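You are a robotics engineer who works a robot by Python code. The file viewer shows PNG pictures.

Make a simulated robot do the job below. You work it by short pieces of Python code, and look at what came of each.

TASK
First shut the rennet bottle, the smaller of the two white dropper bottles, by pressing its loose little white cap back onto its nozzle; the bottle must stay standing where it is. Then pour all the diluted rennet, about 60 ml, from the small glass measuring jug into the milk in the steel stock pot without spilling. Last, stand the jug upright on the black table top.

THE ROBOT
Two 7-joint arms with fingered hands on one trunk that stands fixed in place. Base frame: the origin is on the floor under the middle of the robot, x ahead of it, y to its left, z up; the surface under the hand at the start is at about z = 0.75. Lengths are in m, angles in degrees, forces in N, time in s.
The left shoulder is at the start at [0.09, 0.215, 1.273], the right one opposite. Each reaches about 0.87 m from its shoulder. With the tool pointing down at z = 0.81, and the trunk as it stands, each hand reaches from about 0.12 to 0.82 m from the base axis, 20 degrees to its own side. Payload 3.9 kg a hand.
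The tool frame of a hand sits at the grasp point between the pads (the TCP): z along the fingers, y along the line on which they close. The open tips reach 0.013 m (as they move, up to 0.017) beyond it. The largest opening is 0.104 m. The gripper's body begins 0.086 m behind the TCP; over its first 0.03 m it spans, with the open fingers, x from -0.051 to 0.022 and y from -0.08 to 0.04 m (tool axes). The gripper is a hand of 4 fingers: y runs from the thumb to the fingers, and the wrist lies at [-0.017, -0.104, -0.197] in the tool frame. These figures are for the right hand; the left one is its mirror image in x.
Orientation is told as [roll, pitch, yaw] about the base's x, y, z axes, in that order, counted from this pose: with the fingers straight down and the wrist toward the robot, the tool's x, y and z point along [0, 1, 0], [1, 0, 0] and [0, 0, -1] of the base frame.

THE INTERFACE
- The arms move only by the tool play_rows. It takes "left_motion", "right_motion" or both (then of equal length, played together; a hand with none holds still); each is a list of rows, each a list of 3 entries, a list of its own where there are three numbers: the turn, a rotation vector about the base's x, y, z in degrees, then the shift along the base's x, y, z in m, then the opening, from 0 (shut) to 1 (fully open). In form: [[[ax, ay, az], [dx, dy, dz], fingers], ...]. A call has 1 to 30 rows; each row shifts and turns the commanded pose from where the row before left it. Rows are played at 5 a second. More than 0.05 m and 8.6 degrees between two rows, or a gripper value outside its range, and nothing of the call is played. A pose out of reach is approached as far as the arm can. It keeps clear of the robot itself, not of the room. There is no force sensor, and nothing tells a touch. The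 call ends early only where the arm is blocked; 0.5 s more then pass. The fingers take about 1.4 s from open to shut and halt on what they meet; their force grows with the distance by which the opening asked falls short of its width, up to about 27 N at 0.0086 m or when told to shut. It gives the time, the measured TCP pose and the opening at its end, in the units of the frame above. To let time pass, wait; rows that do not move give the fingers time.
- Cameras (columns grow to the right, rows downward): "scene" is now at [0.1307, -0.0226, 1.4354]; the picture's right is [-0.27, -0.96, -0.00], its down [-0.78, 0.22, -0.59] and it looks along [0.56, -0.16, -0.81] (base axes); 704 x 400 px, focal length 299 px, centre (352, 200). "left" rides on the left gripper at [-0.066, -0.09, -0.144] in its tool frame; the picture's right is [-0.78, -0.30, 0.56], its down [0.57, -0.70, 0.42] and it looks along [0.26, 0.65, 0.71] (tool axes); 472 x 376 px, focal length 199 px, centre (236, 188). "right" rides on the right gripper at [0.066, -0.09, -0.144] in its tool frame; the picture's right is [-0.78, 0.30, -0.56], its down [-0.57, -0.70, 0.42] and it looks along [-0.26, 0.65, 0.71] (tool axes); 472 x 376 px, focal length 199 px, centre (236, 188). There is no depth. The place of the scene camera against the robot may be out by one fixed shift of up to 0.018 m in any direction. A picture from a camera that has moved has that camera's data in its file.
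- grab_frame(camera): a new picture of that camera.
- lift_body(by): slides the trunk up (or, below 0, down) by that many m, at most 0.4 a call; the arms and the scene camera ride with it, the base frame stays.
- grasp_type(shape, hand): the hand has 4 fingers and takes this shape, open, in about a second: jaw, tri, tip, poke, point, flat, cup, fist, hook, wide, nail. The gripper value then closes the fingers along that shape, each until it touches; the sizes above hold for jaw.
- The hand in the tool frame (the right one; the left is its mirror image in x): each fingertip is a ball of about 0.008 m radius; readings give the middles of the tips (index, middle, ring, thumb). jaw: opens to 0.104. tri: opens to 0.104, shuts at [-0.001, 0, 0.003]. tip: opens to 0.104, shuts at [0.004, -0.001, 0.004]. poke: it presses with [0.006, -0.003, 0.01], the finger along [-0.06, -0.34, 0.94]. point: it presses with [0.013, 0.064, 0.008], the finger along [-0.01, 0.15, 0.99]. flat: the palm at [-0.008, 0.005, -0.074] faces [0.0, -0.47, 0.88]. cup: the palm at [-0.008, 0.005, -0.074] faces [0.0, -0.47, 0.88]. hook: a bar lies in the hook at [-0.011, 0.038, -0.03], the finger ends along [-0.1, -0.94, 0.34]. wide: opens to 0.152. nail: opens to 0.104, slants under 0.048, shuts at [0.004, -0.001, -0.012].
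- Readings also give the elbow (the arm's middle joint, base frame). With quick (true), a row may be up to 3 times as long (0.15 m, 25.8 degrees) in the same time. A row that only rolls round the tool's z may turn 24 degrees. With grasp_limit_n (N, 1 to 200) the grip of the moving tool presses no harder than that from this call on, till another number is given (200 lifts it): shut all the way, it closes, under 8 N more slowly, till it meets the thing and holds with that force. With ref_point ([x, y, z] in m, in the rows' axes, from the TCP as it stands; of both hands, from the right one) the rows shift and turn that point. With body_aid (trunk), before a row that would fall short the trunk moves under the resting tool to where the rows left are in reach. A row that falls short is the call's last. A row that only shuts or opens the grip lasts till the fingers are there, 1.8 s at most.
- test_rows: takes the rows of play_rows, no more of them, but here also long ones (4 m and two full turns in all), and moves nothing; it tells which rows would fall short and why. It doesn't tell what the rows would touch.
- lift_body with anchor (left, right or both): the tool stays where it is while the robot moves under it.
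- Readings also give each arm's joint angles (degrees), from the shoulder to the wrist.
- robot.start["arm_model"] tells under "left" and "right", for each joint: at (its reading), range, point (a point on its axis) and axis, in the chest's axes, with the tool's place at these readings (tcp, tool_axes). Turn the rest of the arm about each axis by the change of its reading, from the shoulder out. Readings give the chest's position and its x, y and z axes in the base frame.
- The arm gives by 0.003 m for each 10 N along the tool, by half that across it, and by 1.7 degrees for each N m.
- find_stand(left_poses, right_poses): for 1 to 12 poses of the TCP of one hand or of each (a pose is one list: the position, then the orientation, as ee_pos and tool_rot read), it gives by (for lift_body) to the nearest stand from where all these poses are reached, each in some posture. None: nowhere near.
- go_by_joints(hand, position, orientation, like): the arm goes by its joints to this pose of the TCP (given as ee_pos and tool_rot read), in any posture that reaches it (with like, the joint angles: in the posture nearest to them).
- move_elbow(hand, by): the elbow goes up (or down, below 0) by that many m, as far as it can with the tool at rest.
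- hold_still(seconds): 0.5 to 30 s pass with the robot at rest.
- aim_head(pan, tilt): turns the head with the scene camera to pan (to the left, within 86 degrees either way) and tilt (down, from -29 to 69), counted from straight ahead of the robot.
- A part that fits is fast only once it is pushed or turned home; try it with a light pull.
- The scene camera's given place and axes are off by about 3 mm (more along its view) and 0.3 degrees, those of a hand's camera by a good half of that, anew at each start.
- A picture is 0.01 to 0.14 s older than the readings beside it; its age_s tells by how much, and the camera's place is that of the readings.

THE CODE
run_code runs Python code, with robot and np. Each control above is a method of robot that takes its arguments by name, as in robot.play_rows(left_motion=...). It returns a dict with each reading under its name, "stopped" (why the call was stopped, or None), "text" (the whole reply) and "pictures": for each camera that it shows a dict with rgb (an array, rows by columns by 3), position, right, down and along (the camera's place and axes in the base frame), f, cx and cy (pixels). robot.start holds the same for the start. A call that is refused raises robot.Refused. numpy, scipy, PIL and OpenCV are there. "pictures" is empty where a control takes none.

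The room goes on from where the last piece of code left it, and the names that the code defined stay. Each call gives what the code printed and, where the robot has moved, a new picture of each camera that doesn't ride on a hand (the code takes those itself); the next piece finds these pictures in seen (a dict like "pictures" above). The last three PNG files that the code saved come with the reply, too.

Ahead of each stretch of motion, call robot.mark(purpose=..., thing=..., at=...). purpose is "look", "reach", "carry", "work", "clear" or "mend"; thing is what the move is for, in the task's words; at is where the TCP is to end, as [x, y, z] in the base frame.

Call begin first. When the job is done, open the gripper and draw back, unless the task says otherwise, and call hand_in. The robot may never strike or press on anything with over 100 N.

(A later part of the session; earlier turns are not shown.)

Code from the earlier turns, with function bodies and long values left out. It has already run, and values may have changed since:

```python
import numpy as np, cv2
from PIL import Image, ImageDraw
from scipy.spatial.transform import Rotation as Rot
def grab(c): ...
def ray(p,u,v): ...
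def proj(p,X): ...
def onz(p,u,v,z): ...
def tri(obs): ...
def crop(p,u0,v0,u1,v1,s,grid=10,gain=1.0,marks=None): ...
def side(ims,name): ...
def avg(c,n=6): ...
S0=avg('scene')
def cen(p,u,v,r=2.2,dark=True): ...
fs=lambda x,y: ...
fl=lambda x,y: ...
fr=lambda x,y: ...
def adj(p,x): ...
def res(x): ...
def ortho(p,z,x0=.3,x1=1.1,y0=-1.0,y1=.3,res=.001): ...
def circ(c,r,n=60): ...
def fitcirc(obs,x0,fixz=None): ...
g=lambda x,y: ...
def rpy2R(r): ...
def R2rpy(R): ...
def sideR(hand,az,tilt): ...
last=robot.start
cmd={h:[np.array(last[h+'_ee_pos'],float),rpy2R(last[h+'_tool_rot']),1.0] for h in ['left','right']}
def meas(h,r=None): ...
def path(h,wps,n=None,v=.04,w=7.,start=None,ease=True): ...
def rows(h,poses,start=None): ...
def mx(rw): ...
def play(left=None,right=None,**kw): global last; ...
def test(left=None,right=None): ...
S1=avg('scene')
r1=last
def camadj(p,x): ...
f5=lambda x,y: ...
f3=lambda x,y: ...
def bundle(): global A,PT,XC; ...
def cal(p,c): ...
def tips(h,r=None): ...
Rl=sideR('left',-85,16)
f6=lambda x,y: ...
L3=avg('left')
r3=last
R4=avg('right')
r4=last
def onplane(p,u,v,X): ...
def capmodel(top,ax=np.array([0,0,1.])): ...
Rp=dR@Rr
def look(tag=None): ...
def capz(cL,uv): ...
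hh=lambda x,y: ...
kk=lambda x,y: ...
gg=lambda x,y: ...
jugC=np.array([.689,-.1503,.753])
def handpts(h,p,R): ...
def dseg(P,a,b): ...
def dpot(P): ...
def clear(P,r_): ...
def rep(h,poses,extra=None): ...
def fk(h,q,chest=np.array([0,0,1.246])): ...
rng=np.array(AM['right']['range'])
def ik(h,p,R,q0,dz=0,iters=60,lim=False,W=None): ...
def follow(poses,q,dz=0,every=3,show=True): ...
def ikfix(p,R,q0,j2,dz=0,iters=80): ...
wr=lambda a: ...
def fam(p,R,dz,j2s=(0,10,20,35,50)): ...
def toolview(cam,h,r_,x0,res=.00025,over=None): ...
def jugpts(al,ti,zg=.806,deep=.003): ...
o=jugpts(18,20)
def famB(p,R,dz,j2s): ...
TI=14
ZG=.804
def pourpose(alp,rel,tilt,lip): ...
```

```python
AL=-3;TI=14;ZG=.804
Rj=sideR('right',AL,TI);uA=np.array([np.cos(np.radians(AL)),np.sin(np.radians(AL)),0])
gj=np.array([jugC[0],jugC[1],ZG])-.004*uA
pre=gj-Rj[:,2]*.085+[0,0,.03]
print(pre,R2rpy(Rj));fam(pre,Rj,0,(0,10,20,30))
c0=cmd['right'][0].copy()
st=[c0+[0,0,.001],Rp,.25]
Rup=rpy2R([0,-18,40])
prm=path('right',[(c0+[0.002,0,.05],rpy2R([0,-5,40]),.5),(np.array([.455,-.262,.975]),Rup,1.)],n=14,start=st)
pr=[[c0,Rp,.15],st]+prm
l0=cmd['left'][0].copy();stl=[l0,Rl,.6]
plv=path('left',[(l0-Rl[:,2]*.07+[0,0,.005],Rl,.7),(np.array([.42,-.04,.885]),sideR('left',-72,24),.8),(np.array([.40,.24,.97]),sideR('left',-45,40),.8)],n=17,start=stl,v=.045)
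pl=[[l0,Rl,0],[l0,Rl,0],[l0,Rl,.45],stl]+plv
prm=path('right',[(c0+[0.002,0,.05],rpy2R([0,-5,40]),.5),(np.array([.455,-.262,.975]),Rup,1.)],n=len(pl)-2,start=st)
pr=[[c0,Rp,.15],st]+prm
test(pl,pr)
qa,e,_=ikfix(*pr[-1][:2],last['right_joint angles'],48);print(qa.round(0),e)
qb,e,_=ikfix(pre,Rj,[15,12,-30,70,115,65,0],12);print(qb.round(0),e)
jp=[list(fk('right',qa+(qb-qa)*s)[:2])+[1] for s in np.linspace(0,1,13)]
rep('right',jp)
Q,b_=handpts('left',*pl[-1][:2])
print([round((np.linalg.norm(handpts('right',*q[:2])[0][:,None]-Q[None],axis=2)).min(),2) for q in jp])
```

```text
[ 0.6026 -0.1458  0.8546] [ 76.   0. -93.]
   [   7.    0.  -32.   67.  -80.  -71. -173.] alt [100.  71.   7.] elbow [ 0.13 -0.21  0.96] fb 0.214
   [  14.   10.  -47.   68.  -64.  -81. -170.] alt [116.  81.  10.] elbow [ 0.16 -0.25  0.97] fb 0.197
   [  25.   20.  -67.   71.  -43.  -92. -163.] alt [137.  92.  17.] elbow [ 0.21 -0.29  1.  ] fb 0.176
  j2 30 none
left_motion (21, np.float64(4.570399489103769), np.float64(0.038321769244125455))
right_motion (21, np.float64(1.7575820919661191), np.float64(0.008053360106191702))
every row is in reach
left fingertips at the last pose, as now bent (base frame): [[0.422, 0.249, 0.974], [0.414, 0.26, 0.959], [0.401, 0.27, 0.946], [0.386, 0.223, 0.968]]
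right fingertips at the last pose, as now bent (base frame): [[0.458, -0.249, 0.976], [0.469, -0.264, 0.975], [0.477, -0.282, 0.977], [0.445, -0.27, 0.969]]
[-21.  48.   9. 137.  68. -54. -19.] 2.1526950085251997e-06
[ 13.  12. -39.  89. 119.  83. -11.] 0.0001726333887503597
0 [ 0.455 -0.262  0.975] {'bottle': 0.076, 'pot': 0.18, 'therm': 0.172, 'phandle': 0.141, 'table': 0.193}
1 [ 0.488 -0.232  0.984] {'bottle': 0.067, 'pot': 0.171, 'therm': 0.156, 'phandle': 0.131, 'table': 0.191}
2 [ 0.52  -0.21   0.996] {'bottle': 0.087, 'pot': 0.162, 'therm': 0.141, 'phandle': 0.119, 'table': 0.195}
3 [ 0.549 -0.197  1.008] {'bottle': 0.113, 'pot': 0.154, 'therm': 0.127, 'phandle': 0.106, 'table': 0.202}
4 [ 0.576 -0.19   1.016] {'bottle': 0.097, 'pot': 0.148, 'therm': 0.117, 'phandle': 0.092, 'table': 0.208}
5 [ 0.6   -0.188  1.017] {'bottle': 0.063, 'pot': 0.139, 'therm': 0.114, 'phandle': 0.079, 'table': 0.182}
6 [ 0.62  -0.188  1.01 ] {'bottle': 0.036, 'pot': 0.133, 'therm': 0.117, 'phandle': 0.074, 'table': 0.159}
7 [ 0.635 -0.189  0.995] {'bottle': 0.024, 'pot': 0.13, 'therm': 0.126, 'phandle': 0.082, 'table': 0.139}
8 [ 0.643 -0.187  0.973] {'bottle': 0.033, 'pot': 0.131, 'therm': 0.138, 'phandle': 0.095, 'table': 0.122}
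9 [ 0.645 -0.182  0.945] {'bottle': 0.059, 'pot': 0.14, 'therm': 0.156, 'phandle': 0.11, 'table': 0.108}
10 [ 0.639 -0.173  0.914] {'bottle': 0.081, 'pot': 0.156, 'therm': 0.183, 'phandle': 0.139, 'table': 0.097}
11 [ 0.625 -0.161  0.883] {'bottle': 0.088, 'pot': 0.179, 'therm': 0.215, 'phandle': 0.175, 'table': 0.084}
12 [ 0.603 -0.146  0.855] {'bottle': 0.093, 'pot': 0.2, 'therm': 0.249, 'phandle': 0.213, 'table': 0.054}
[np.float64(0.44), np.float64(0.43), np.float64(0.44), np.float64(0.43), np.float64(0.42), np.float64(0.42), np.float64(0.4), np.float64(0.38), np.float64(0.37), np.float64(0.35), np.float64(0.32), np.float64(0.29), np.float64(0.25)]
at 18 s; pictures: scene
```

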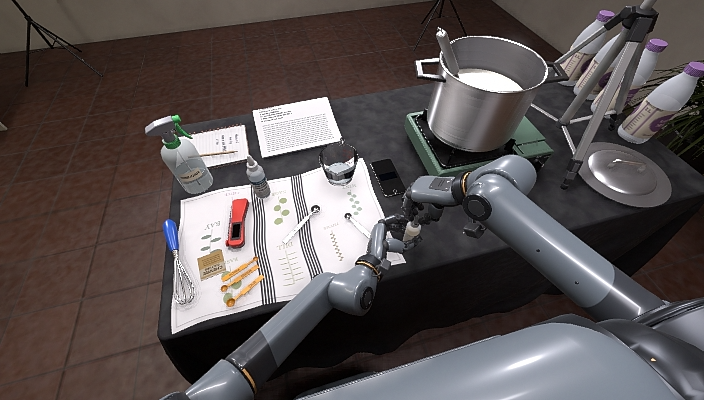

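```python
def armpts(q,dz=0):
    p,R,pts,ax=fk('right',q,np.array([0,0,1.246+dz]))
    w5=pts[4]+ax[4]*((pts[5]-pts[4])@ax[4])
    P=[pts[3]+(pts[4]-pts[3])*t for t in (0,.5)]+[pts[4]+(w5-pts[4])*t for t in np.linspace(0,1,7)]+[(w5+pts[5])/2,pts[5]]
    H,r_=handpts('right',p,R)
    return np.r_[np.array(P),H],np.r_[np.full(len(P),.047),r_],p,R
def clear2(P,r_):
    c=clear(P,r_);m=P[:,0]>.35-r_;c['table']=(P[m,2]-r_[m]-.753).min();return {k:round(float(v),3) for k,v in c.items()}
def Bsol(p,R,j2,dz=0): return ikfix(p,R,[15,j2,-30,80,119,70,-10],j2,dz)
for j2 in (-5,5,15,25):
    q,e,pts=Bsol(gj,Rj,j2);print(q.round(0),round(e,4),pts[3].round(2),clear2(*armpts(q)[:2]))
pre=gj-Rj[:,2]*.085+[0,0,.05]
for up,Ru in [([.50,-.19,1.0],rpy2R([0,-22,35])),([.52,-.16,1.0],rpy2R([10,-30,25]))]:
  for j2a in (30,45):
    qa,e,_=ikfix(np.array(up),Ru,last['right_joint angles'],j2a);qb,e2,_=Bsol(pre,Rj,12);print(qa.round(0),qb.round(0),e,e2)
    cs=[clear2(*armpts(qa+(qb-qa)*s)[:2]) for s in np.linspace(0,1,21)]
    print({k:min(c[k] for c in cs) for k in cs[0]})
    print(np.array([armpts(qa+(qb-qa)*s)[2] for s in np.linspace(0,1,7)]).round(2).tolist())
```

```text
[ 25.  -5. -19.  54. 102.  65.  -0.] 0.0 [ 0.21 -0.18  1.  ] {'bottle': 0.123, 'pot': 0.183, 'therm': 0.26, 'phandle': 0.241, 'table': 0.003}
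[ 32.   5. -40.  53. 123.  75.   5.] 0.0 [ 0.25 -0.21  1.01] {'bottle': 0.101, 'pot': 0.183, 'therm': 0.26, 'phandle': 0.241, 'table': 0.003}
[ 50.  15. -76.  49. 160.  86.  19.] 0.0378 [ 0.29 -0.24  1.05] {'bottle': 0.1, 'pot': 0.156, 'therm': 0.229, 'phandle': 0.213, 'table': 0.018}
[ 51.  25. -78.  58. 162.  94.  18.] 0.1271 [ 0.29 -0.29  1.06] {'bottle': 0.084, 'pot': 0.085, 'therm': 0.154, 'phandle': 0.147, 'table': 0.056}
[ -8.  30.  -3. 137.  44. -63.  -9.] [ 12.  12. -38.  93. 118.  83. -14.] 1.275753340749061e-06 1.1764249233059906e-06
{'bottle': 0.093, 'pot': 0.194, 'therm': 0.171, 'phandle': 0.15, 'table': 0.074}
[[0.5, -0.19, 1.0], [0.54, -0.11, 1.03], [0.58, -0.08, 1.07], [0.62, -0.08, 1.08], [0.64, -0.11, 1.04], [0.64, -0.13, 0.97], [0.6, -0.15, 0.87]]
[ -8.  45.  -7. 137.  46. -52.   1.] [ 12.  12. -38.  93. 118.  83. -14.] 5.2046569300052725e-06 1.1764249233059906e-06
{'bottle': 0.072, 'pot': 0.177, 'therm': 0.159, 'phandle': 0.129, 'table': 0.074}
[[0.5, -0.19, 1.0], [0.54, -0.12, 1.03], [0.58, -0.1, 1.06], [0.61, -0.11, 1.07], [0.64, -0.13, 1.03], [0.64, -0.15, 0.96], [0.6, -0.15, 0.87]]
[ -9.  30.  -9. 134.  39. -49.   2.] [ 12.  12. -38.  93. 118.  83. -14.] 7.3106540557287076e-06 1.1764249233059906e-06
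{'bottle': 0.088, 'pot': 0.193, 'therm': 0.175, 'phandle': 0.148, 'table': 0.074}
[[0.52, -0.16, 1.0], [0.55, -0.1, 1.03], [0.58, -0.08, 1.07], [0.62, -0.09, 1.07], [0.64, -0.11, 1.03], [0.64, -0.13, 0.96], [0.6, -0.15, 0.87]]
[ -8.  45. -14. 134.  37. -38.  15.] [ 12.  12. -38.  93. 118.  83. -14.] 9.251260343010496e-06 1.1764249233059906e-06
{'bottle': 0.067, 'pot': 0.177, 'therm': 0.161, 'phandle': 0.13, 'table': 0.074}
[[0.52, -0.16, 1.0], [0.55, -0.11, 1.03], [0.58, -0.09, 1.06], [0.61, -0.11, 1.06], [0.63, -0.13, 1.03], [0.64, -0.15, 0.96], [0.6, -0.15, 0.87]]
at 18 s; pictures: none, as the robot has not moved
```

```python
def J(p,al): return (np.array(p,float),sideR('right',al,TI),0.)
def scan(name,p,R,dz=0,j2s=(0,15,30,45,60,75)):
    o=[];q=[15,0,-20,80,120,65,-20]
    for j2 in j2s:
        qq,e,pts=ikfix(p,R,q,j2,dz)
        if e>.001 or qq[5]<0: o.append('   --   ');continue
        q=qq;ok=np.all((qq>rng[:,0])&(qq<rng[:,1]))
        o.append('%d:%s(J4 %d|%d %d %d)'%(j2,'' if ok else 'X',qq[3],*qq[4:]))
    print(name,' '.join(o))
for dz in (0,.12):
    print('dz',dz)
    for nm,w in [('w2',J([.60,-.20,1.05],-15)),('w3',J([.54,-.33,1.2],-28)),('w3b',J([.55,-.33,1.2],-40)),('w4',J([.57,-.5,1.2],-25)),('w4b',J([.57,-.5,1.2],-35))]: scan(nm,w[0],w[1],dz)
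    for al,t,z in [(-25,0,1.19),(-18,30,1.14),(-12,55,1.11),(-6,80,1.10),(-2,105,1.09)]:
        scan('t%d'%t,*pourpose(al,62,t,[.675,-.555,z]),dz)
    for nm,w in [('d1',J([.47,-.53,1.12],-35)),('d2',J([.45,-.52,.95],-25)),('d3',J([.45,-.51,.80],-15))]: scan(nm,w[0],w[1],dz)
```

```text
dz 0
w2 0:(J4 115|109 87 -43) 15:(J4 114|121 100 -37) 30:(J4 113|138 113 -26) 45:X(J4 108|173 123 0)    --       --   
w3 0:(J4 135|109 94 -69) 15:(J4 134|118 106 -65) 30:X(J4 134|130 117 -57) 45:X(J4 132|145 127 -46) 60:X(J4 129|167 133 -28) 75:X(J4 124|202 129 2)
w3b 0:(J4 124|97 103 -64) 15:X(J4 123|108 116 -62) 30:X(J4 123|121 128 -55) 45:X(J4 121|141 138 -43) 60:X(J4 116|175 142 -16)    --   
w4 0:(J4 127|135 69 -82) 15:(J4 126|142 79 -72) 30:(J4 124|150 88 -62) 45:(J4 123|159 94 -50) 60:X(J4 121|170 98 -38) 75:X(J4 119|182 99 -25)
w4b 0:(J4 123|120 75 -74) 15:(J4 122|128 87 -66) 30:(J4 120|138 96 -58) 45:(J4 118|150 104 -48) 60:X(J4 116|164 109 -35) 75:X(J4 114|180 111 -21)
t0 0:(J4 106|137 50 -85) 15:(J4 105|143 61 -71) 30:(J4 103|150 70 -59) 45:(J4 102|159 76 -47) 60:X(J4 100|169 80 -34) 75:X(J4 98|181 82 -21)
t30 0:(J4 105|143 39 -118) 15:(J4 104|144 51 -100) 30:(J4 103|149 60 -87) 45:(J4 102|156 67 -74) 60:X(J4 100|164 72 -61) 75:X(J4 99|174 76 -48)
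t55 0:(J4 102|152 29 -150) 15:(J4 103|147 40 -126) 30:(J4 102|149 50 -110) 45:(J4 101|153 58 -96) 60:(J4 100|160 64 -83) 75:X(J4 99|167 69 -69)
t80 0:X(J4 98|175 19 -196) 15:(J4 101|157 30 -158) 30:(J4 101|152 39 -136) 45:(J4 101|153 48 -119) 60:(J4 100|156 55 -105) 75:(J4 99|162 61 -91)
t105 0:X(J4 91|209 12 -251) 15:X(J4 98|168 20 -191) 30:(J4 100|154 30 -160) 45:(J4 100|151 39 -140) 60:(J4 100|151 47 -124) 75:(J4 100|155 55 -109)
d1 0:(J4 136|132 70 -66) 15:(J4 135|137 81 -57) 30:(J4 134|145 90 -48) 45:(J4 133|154 98 -37) 60:X(J4 131|164 103 -26) 75:X(J4 128|176 106 -13)
d2 0:(J4 124|130 47 -42) 15:(J4 124|133 58 -32) 30:(J4 123|137 69 -22) 45:(J4 122|144 78 -12) 60:(J4 121|152 86 -1) 75:(J4 120|162 92 10)
d3 0:(J4 100|106 28 -13) 15:(J4 100|113 41 -5) 30:(J4 99|120 54 2) 45:(J4 98|129 65 11) 60:(J4 98|141 77 22)    --   
dz 0.12
w2 0:(J4 99|106 81 -25) 15:(J4 99|121 95 -19) 30:(J4 97|144 109 -6)    --       --       --   
w3 0:(J4 128|108 86 -50) 15:(J4 128|117 99 -46) 30:(J4 127|128 110 -38) 45:X(J4 126|144 121 -27) 60:X(J4 123|168 128 -7)    --   
w3b 0:(J4 118|99 99 -46) 15:(J4 117|111 112 -43) 30:X(J4 116|126 124 -35) 45:X(J4 114|148 134 -20)    --       --   
w4 0:(J4 121|132 60 -64) 15:(J4 120|137 70 -54) 30:(J4 119|145 80 -44) 45:(J4 118|153 87 -33) 60:(J4 116|163 92 -21) 75:X(J4 114|176 96 -8)
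w4b 0:(J4 117|118 69 -55) 15:(J4 116|127 81 -48) 30:(J4 114|136 91 -40) 45:(J4 113|148 99 -30) 60:(J4 111|162 105 -18) 75:X(J4 108|180 107 -2)
t0 0:(J4 98|131 41 -67) 15:(J4 97|137 53 -53) 30:(J4 96|144 63 -41) 45:(J4 94|153 70 -29) 60:X(J4 92|164 75 -16) 75:X(J4 91|177 78 -1)
t30 0:(J4 97|131 30 -96) 15:(J4 96|133 44 -79) 30:(J4 95|139 54 -67) 45:(J4 93|147 63 -55) 60:(J4 92|156 70 -42) 75:X(J4 90|169 75 -27)
t55 0:(J4 94|135 19 -123) 15:(J4 94|130 34 -101) 30:(J4 93|134 46 -87) 45:(J4 92|140 56 -74) 60:(J4 91|149 64 -62) 75:(J4 90|160 71 -47)
t80 0:X(J4 87|172 3 -185) 15:(J4 94|131 23 -125) 30:(J4 93|130 36 -108) 45:(J4 93|135 47 -95) 60:(J4 92|142 57 -82) 75:(J4 91|152 66 -68)
t105    --    15:(J4 92|129 14 -146) 30:(J4 93|124 29 -125) 45:(J4 92|127 41 -112) 60:(J4 92|134 52 -100) 75:(J4 91|144 64 -86)
d1 0:(J4 125|124 62 -45) 15:(J4 124|130 73 -37) 30:(J4 123|137 83 -29) 45:(J4 122|146 92 -19) 60:(J4 120|157 99 -8) 75:X(J4 119|170 103 4)
d2 0:(J4 104|110 41 -17) 15:(J4 104|117 54 -10) 30:(J4 103|126 66 -3) 45:(J4 102|136 76 5) 60:(J4 101|149 86 17)    --   
d3 0:(J4 64|64 33 30) 15:(J4 65|90 45 25) 30:(J4 65|112 59 29) 45:(J4 60|150 77 47)    --       --
at 18 s; pictures: none, as the robot has not moved
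```

```python
c0=cmd['right'][0].copy();st=[c0+[0,0,.001],Rp,.25]
Rup=rpy2R([5,-26,30]);upP=np.array([.51,-.175,1.0])
l0=cmd['left'][0].copy();stl=[l0,Rl,.6]
plv=path('left',[(l0-Rl[:,2]*.07+[0,0,.005],Rl,.7),(np.array([.42,-.04,.875]),sideR('left',-72,24),.8),(np.array([.40,.25,.96]),sideR('left',-45,40),.8)],n=17,start=stl,v=.045)
pl=[[l0,Rl,0],[l0,Rl,0],[l0,Rl,.45],stl]+plv
prm=path('right',[(c0+[0.003,0,.055],rpy2R([0,-6,39]),.5),(np.array([.46,-.24,.975]),rpy2R([2,-14,36]),.8),(upP,Rup,1.)],n=len(pl)-2,start=st)
pr=[[c0,Rp,.15],st]+prm
test(pl,pr)
dd=[]
for i in range(len(pr)):
    P,a=handpts('right',*pr[i][:2]);Q,b_=handpts('left',*pl[i][:2])
    dd.append(round(float((np.linalg.norm(P[:,None]-Q[None],axis=2)-a[:,None]-b_[None]).min()),3))
print(dd)
assert min(dd[3:])>.02
robot.mark(purpose='clear',thing='rennet bottle and its cap',at=upP.tolist())
r=play(pl,pr)
R9=avg('right');L9=avg('left');S9=avg('scene');r9=last
pts=np.array([[.4319,-.2665,.7515],[.4319,-.2665,.8515],[.4319,-.2665,.8735]])
side([crop(S9,390,200,440,260,12,gain=1.2,marks=proj(cal(S9,'scene'),pts)),crop(S0,390,200,440,260,12,gain=1.2)],'a.png')
crop(R9,0,0,472,376,3,grid=20,gain=1.3,marks=proj(cal(R9,'right'),pts)).save('b.png')
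```

```text
left_motion (21, np.float64(4.679661835004747), np.float64(0.03882305496737731))
right_motion (21, np.float64(2.0982576104949557), np.float64(0.014364619486780706))
every row is in reach
left fingertips at the last pose, as now bent (base frame): [[0.422, 0.259, 0.964], [0.414, 0.27, 0.949], [0.401, 0.28, 0.936], [0.386, 0.232, 0.959]]
right fingertips at the last pose, as now bent (base frame): [[0.515, -0.163, 1.003], [0.524, -0.179, 1.001], [0.529, -0.198, 1.0], [0.5, -0.181, 0.993]]
[0.012, 0.013, 0.016, 0.022, 0.031, 0.043, 0.055, 0.066, 0.091, 0.121, 0.152, 0.183, 0.214, 0.245, 0.273, 0.297, 0.32, 0.342, 0.361, 0.373, 0.377]
stopped: None
clock: 23.3
left_ee_pos: [0.4005, 0.2507, 0.9609]
left_tool_rot: [-50.1, 0.0, 44.8]
left_width: 0.0837
left_shape: jaw
left_fingertips: [[-0.0106, 0.0487, 0.0032], [0.0109, 0.0483, 0.0041], [0.0339, 0.0499, 0.0009], [-0.0004, -0.0495, 0.0031]]
left_joint angles: [-45.3, 14.4, 14.6, 139.6, -140.5, 40.2, -133.0]
left_elbow: [-0.1306, 0.279, 1.035]
right_ee_pos: [0.5096, -0.1763, 0.9998]
right_tool_rot: [5.1, -25.7, 30.0]
right_width: 0.0996
right_shape: jaw
right_fingertips: [[0.0113, 0.0598, 0.0024], [-0.0109, 0.0597, 0.005], [-0.0358, 0.0593, -0.0002], [-0.0004, -0.0594, 0.001]]
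right_joint angles: [-8.4, 36.1, -7.4, 136.0, 42.7, -52.5, 0.9]
right_elbow: [0.055, -0.3923, 1.01]
left joints allow a turn about the tool's z of: [130.0, -10.0]
right joints allow a turn about the tool's z of: [80.0, -220.0]
trunk travel left (down, up): [-0.7, 0.24]
chest position: [0.0005, -0.0005, 1.2483]
chest axes: [[1.0, 0.0, -0.0001], [0.0, 1.0, 0.0002], [0.0001, -0.0002, 1.0]]
head pan, tilt: [-15.5, 54.1]
left err [0.0005 0.0007 0.0009] [-0.07 -0.07 -0.2 ]
right err [-0.0004 -0.0013 -0.0002] [-0.07  0.3   0.04]
at 23 s; pictures: scene, a.png, b.png
```

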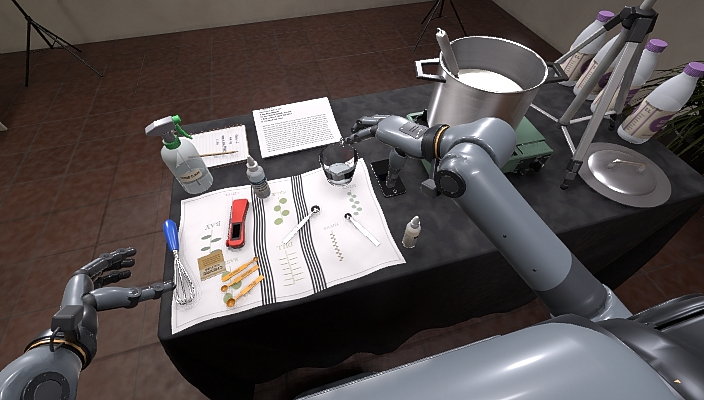

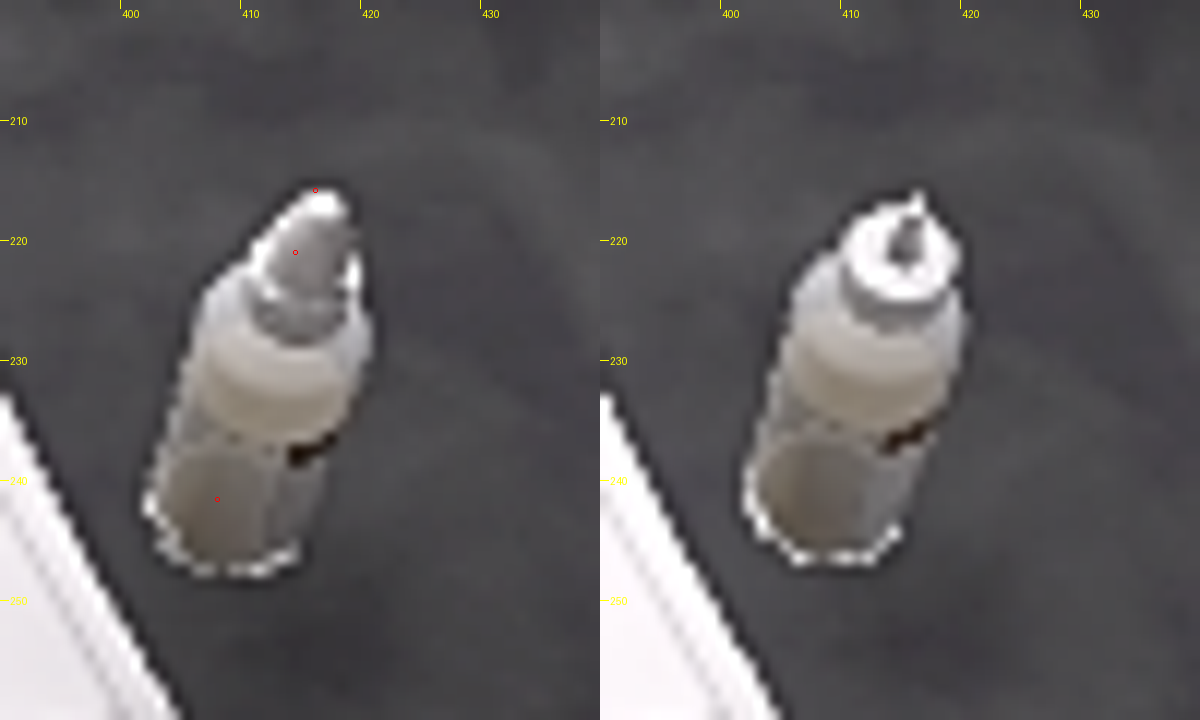

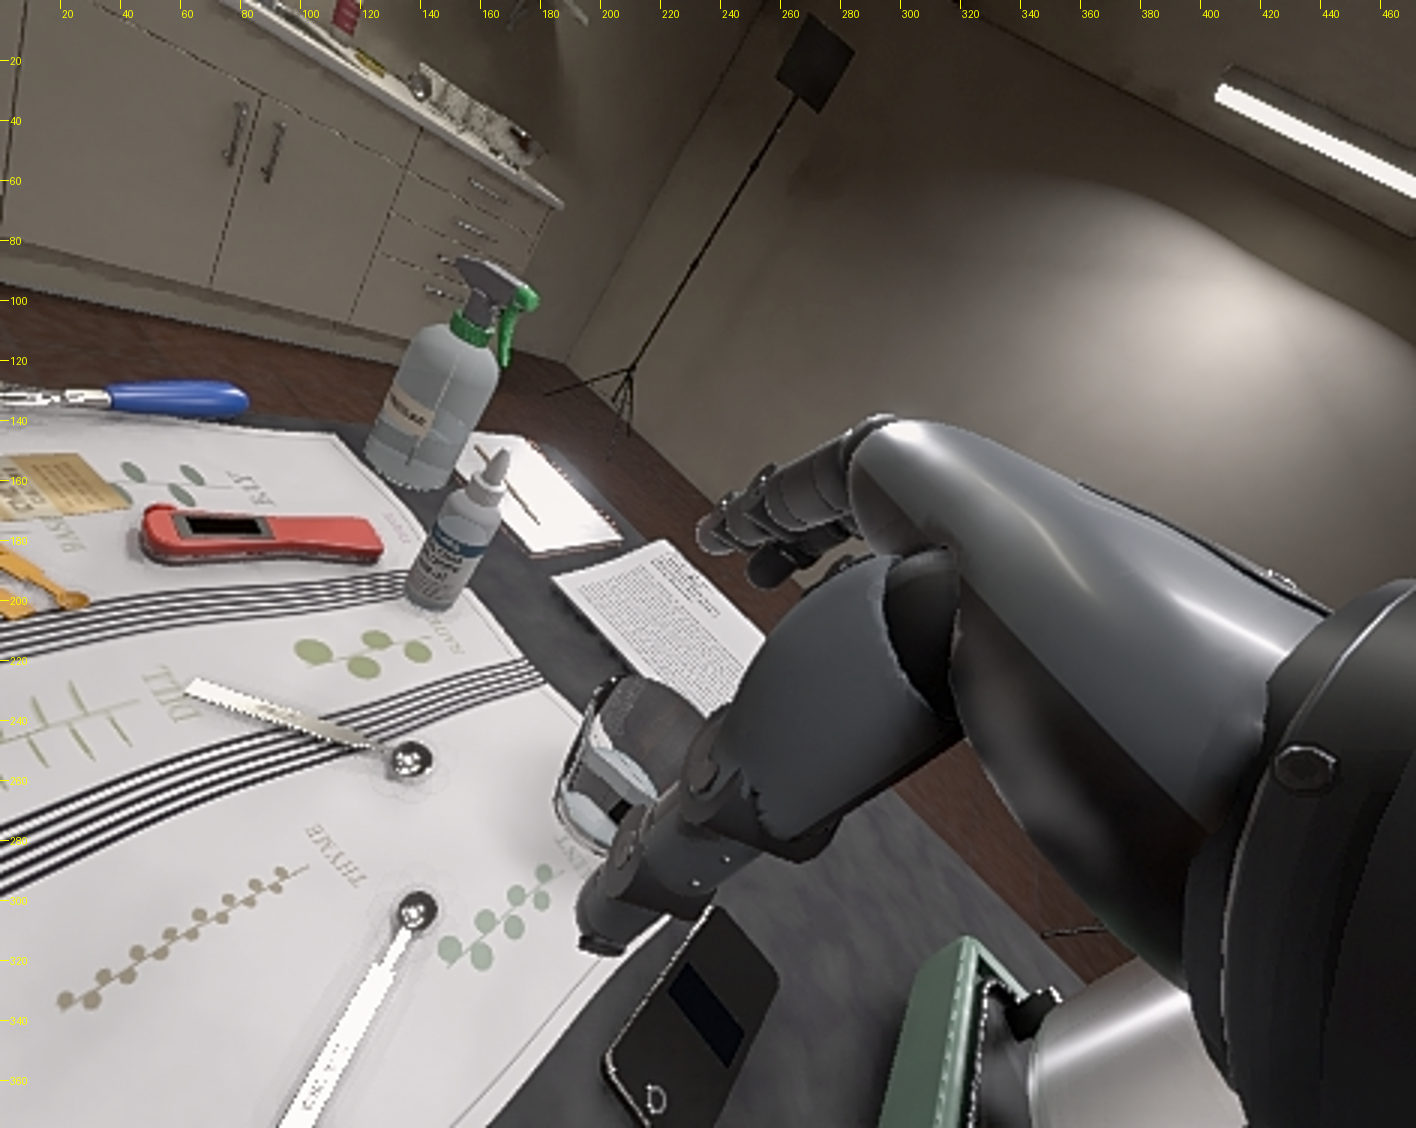

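```python
pre=gj-Rj[:,2]*.085+[0,0,.04]
qa=np.array(last['right_joint angles']);qb,e2,_=Bsol(pre,Rj,10);print(pre,qb.round(1),e2)
cs=[clear2(*armpts(qa+(qb-qa)*s)[:2]) for s in np.linspace(0,1,21)]
mn={k:min(c[k] for c in cs) for k in cs[0]};print(mn)
assert min(mn.values())>.04
robot.mark(purpose='reach',thing='glass measuring jug',at=gj.round(4).tolist())
r=robot.go_by_joints(hand='right',position=pre.tolist(),orientation=R2rpy(Rj).tolist(),like=qb.tolist());last=r
print(r['stopped']);print(r['text'])
cmd['right']=[pre.copy(),Rj.copy(),1.0]
if r['stopped'] is None and np.linalg.norm(np.array(r['right_ee_pos'])-pre)<.01:
    r=robot.grasp_type(shape='wide',hand='right');last=r;print(r['text'])
R10=avg('right');S10=avg('scene');r10=last
pts=np.r_[circ([jugC[0],jugC[1],.838],.0545),circ([jugC[0],jugC[1],.754],.037),[[.6287,-.1276,.8419]],tips('right')]
crop(R10,100,100,340,340,5,grid=20,gain=1.3,marks=proj(cal(R10,'right'),pts)).save('a.png')
crop(S10,240,100,440,280,6,grid=20,gain=1.3,marks=proj(cal(S10,'scene'),pts)).save('b.png')
```

```text
[ 0.6026 -0.1458  0.8646] [ 10.5  10.  -36.4  90.9 115.9  80.7 -13.4] 0.0001626869225438415
{'bottle': 0.075, 'pot': 0.185, 'therm': 0.172, 'phandle': 0.142, 'table': 0.064}
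None
clock: 26.6
left_ee_pos: [0.4009, 0.251, 0.9606]
left_tool_rot: [-50.2, 0.0, 44.7]
left_width: 0.0837
left_shape: jaw
left_fingertips: [[-0.0106, 0.0487, 0.0032], [0.0109, 0.0483, 0.0041], [0.0339, 0.0499, 0.0009], [-0.0004, -0.0495, 0.0031]]
left_joint angles: [-45.2, 14.3, 14.6, 139.7, -140.5, 40.3, -133.0]
left_elbow: [-0.1286, 0.2815, 1.0335]
right_ee_pos: [0.6028, -0.1469, 0.8643]
right_tool_rot: [75.8, 0.0, -93.1]
right_width: 0.0996
right_shape: jaw
right_fingertips: [[0.0119, 0.0577, 0.0026], [-0.0109, 0.0597, 0.005], [-0.0358, 0.0593, -0.0002], [0.0007, -0.06, 0.0012]]
right_joint angles: [8.5, 7.4, -33.8, 90.9, 113.1, 78.1, -14.6]
right_elbow: [0.1374, -0.2448, 0.9637]
trunk travel left (down, up): [-0.7, 0.24]
chest position: [-0.0001, -0.0006, 1.2456]
chest axes: [[1.0, 0.0, -0.0001], [0.0, 1.0, -0.0001], [0.0001, 0.0001, 1.0]]
head pan, tilt: [-15.5, 54.1]
clock: 27.5
left_ee_pos: [0.4008, 0.2509, 0.9606]
left_tool_rot: [-50.1, 0.0, 44.7]
left_width: 0.0837
left_shape: jaw
left_fingertips: [[-0.0106, 0.0487, 0.0032], [0.0109, 0.0483, 0.0041], [0.0339, 0.0499, 0.0009], [-0.0004, -0.0495, 0.0031]]
left_joint angles: [-45.2, 14.3, 14.6, 139.7, -140.5, 40.3, -133.0]
left_elbow: [-0.1286, 0.2815, 1.0335]
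right_ee_pos: [0.602, -0.1471, 0.865]
right_tool_rot: [75.8, 0.1, -93.0]
right_width: 0.1485
right_shape: wide
right_fingertips: [[0.015, 0.0813, -0.0131], [-0.0107, 0.0825, -0.0105], [-0.0361, 0.0787, -0.0131], [-0.0002, -0.0826, -0.0124]]
right_joint angles: [8.6, 7.3, -33.8, 91.0, 113.1, 78.1, -14.8]
right_elbow: [0.1377, -0.2432, 0.9635]
trunk travel left (down, up): [-0.7, 0.24]
chest position: [-0.0002, -0.0006, 1.2456]
chest axes: [[1.0, 0.0, -0.0001], [0.0, 1.0, -0.0001], [0.0001, 0.0001, 1.0]]
head pan, tilt: [-15.5, 54.1]
at 28 s; pictures: scene, a.png, b.png
```

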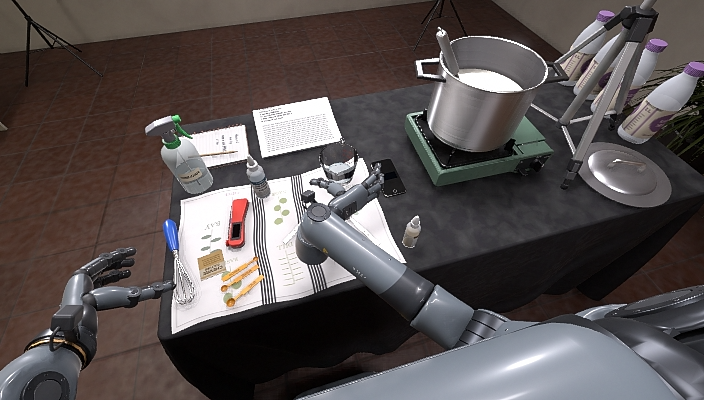

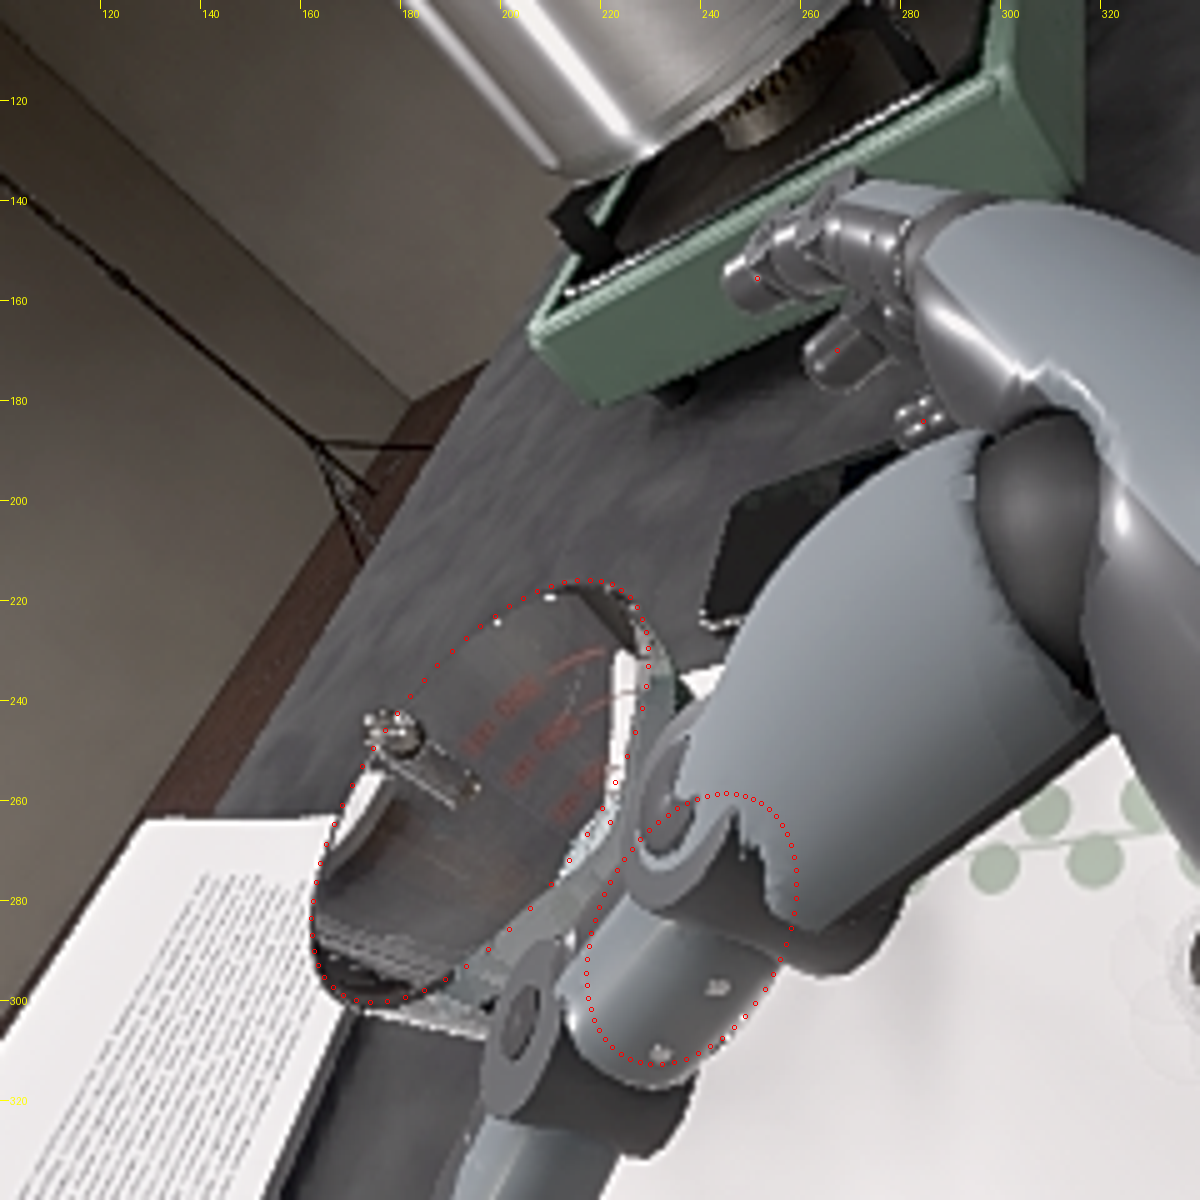

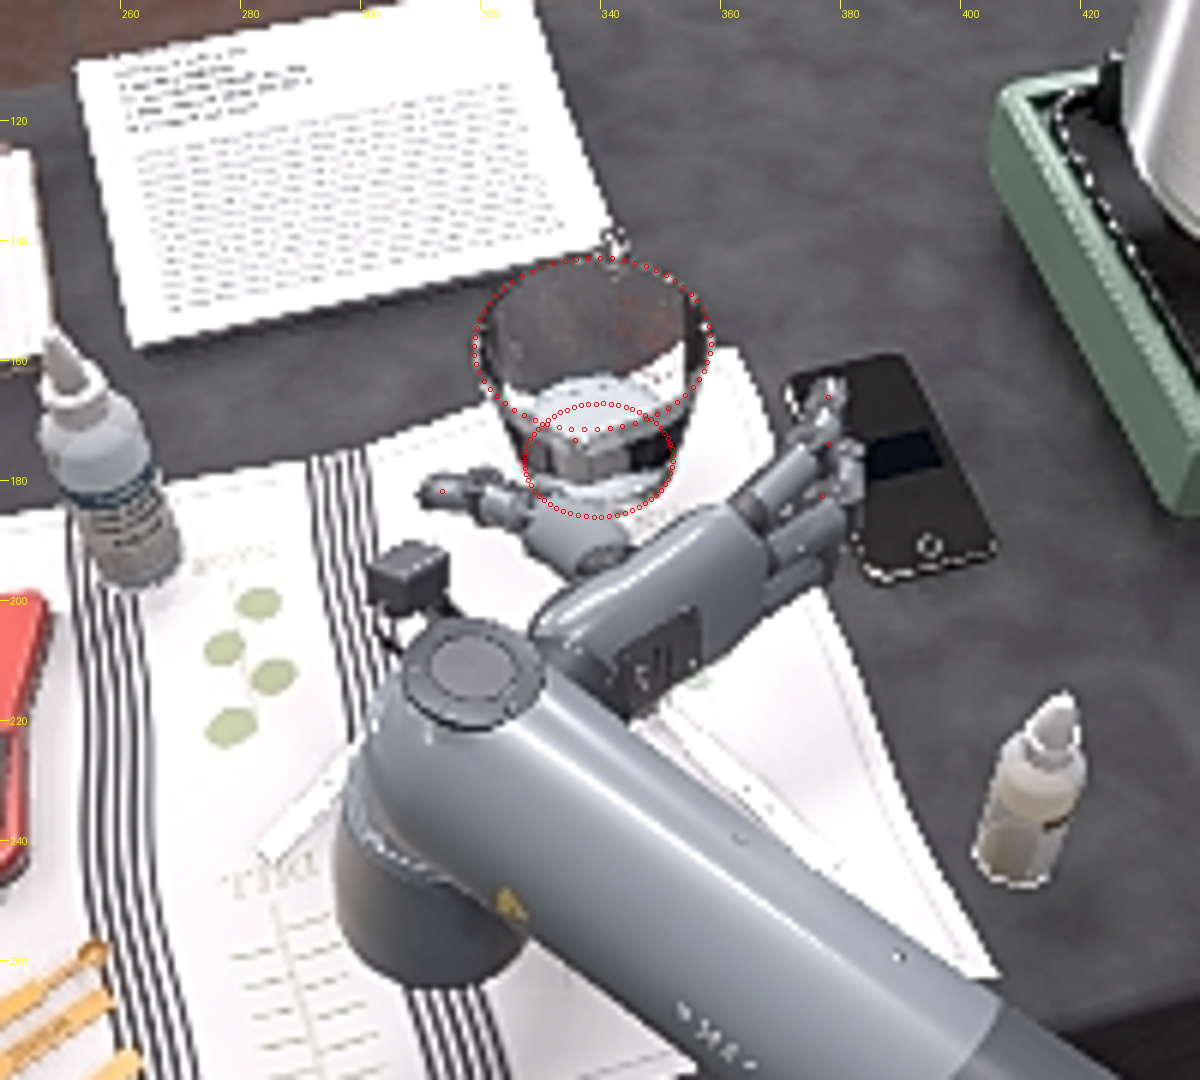

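```python
L10=avg('left');cl=cal(L10,'left');cs_=cal(S10,'scene')
q=np.array(last['right_joint angles']);p,R,pts,ax=fk('right',q)
print(pts[5],ax[5],ax[6])
def ring(c,a,r_):
    e1=np.cross(a,[1,0,0]);e1/=np.linalg.norm(e1);e2=np.cross(a,e1);t=np.linspace(0,2*np.pi,36)
    return c+r_*(np.outer(np.cos(t),e1)+np.outer(np.sin(t),e2))
a6=ax[5]*np.sign(-ax[5][2])
mk=np.r_[ring(pts[5]+a6*.04,a6,.036),[pts[5]],ring(pts[5]-a6*.1,a6,.022)]
crop(L10,236,100,472,376,4,grid=20,gain=1.3,marks=proj(cl,mk)).save('a.png')
crop(S10,270,180,380,290,8,grid=20,gain=1.3,marks=proj(cs_,mk)).save('b.png')
qg,e,ptsg=Bsol(gj,Rj,0);_,_,ptsg,axg=fk('right',qg);print(qg.round(),ptsg[5],axg[5])
ap=path('right',[(gj-Rj[:,2]*.04+[0,0,.008],Rj,.95),(gj,Rj,.8)],n=8)
test(right=ap)
```

```text
[ 0.4141 -0.0304  0.8967] [-0.0754  0.2091 -0.975 ] [ 0.7422 -0.6412 -0.195 ]
[ 28.   0. -29.  54. 111.  70.   1.] [ 0.4959 -0.0357  0.8352] [-0.2578 -0.0074 -0.9662]
right_motion (8, np.float64(0.0), np.float64(0.01587213501706686))
every row is in reach
right fingertips at the last pose, as now bent (base frame): [[0.672, -0.23, 0.822], [0.667, -0.231, 0.796], [0.659, -0.228, 0.771], [0.677, -0.067, 0.807]]
at 28 s; pictures: scene, a.png, b.png
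```

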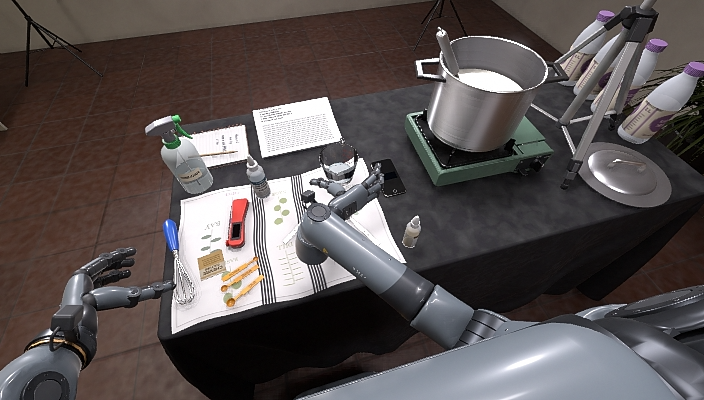

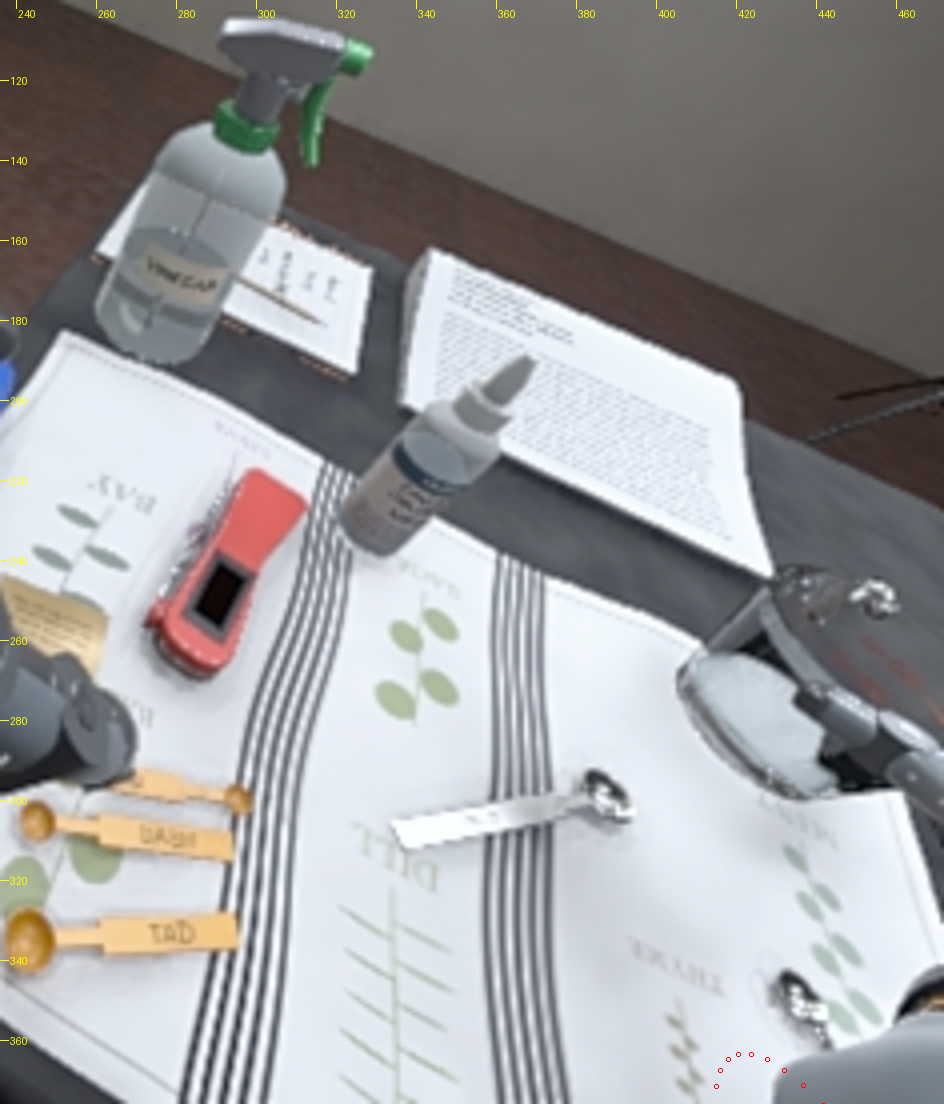

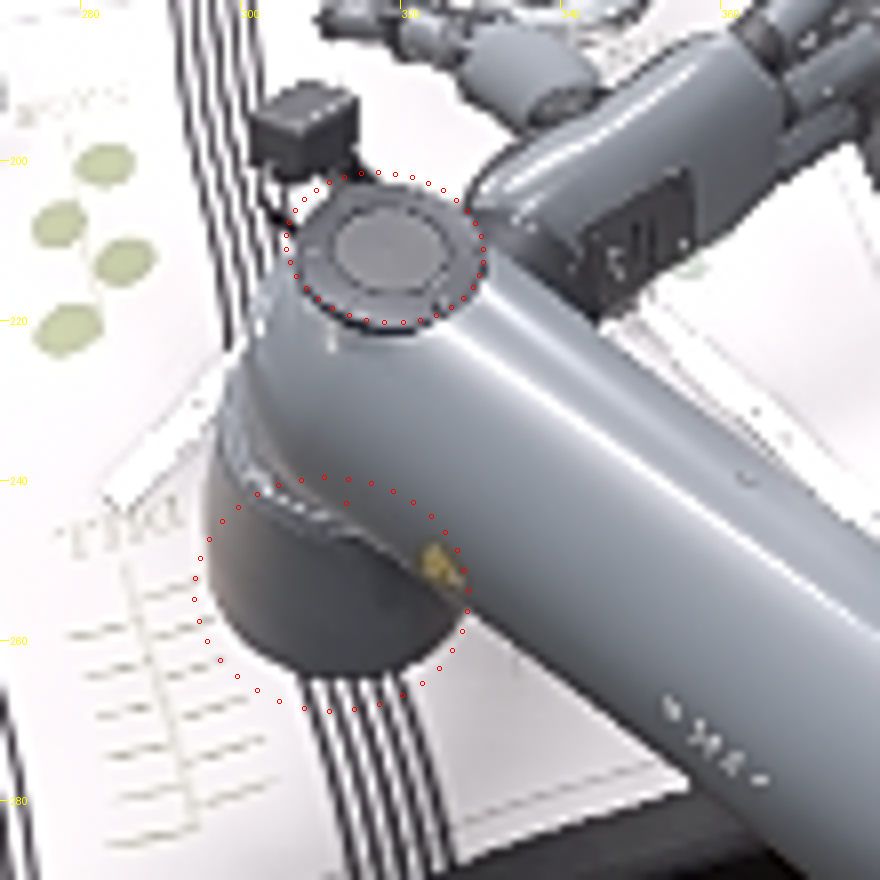

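```python
ap=path('right',[(gj-Rj[:,2]*.04+[0,0,.008],Rj,.95),(gj+[0,.0008,0],Rj,.8)],n=9)
r=play(right=ap)
def lookjug(J0=None):
    R=avg('right',4);S=avg('scene',4);L=avg('left',4)
    pts=np.r_[circ([jugC[0],jugC[1],.838],.0545),circ([jugC[0],jugC[1],.754],.037),[[.6287,-.1276,.8419]],tips('right')] if J0 is None else J0
    crop(R,130,110,330,330,5,grid=20,gain=1.3,marks=proj(cal(R,'right'),pts)).save('a.png')
    crop(S,290,120,400,220,9,grid=20,gain=1.3,marks=proj(cal(S,'scene'),pts)).save('b.png')
    crop(L,372,215,472,345,8,grid=20,gain=1.3,marks=proj(cal(L,'left'),pts)).save('c.png')
    return R,S,L
R11,S11,L11=lookjug()
p,R=meas('right');print((np.array([jugC[0],jugC[1],p[2]])-p)@R)
```

```text
stopped: None
clock: 29.8
left_ee_pos: [0.4008, 0.2508, 0.9606]
left_tool_rot: [-50.1, -0.1, 44.7]
left_width: 0.0837
left_shape: jaw
left_fingertips: [[-0.0106, 0.0487, 0.0032], [0.0109, 0.0483, 0.0041], [0.0339, 0.0499, 0.0009], [-0.0004, -0.0495, 0.0031]]
left_joint angles: [-45.2, 14.3, 14.6, 139.6, -140.5, 40.2, -133.0]
left_elbow: [-0.1284, 0.2818, 1.0375]
right_ee_pos: [0.6845, -0.1506, 0.8039]
right_tool_rot: [75.9, 0.1, -93.0]
right_width: 0.1233
right_shape: wide
right_fingertips: [[0.0128, 0.0679, -0.0022], [-0.0113, 0.0694, -0.0006], [-0.0354, 0.0692, -0.005], [-0.0002, -0.0698, -0.0048]]
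right_joint angles: [29.1, 1.8, -32.5, 53.1, 115.6, 71.6, 2.7]
right_elbow: [0.2352, -0.2002, 1.0038]
right joints allow a turn about the tool's z of: [80.0, -180.0]
trunk travel left (down, up): [-0.7, 0.24]
chest position: [-0.0002, -0.0004, 1.2479]
chest axes: [[1.0, 0.0, 0.0], [0.0, 1.0, 0.0], [0.0, 0.0, 1.0]]
head pan, tilt: [-15.5, 54.1]
left err [0.0008 0.0008 0.0006] [-0.   -0.14 -0.3 ]
right err [-0.0005 -0.0013 -0.0001] [0.11 0.09 0.  ]
[ 0.0011 -0.0005  0.0043]
at 30 s; pictures: scene, a.png, b.png, c.png
```

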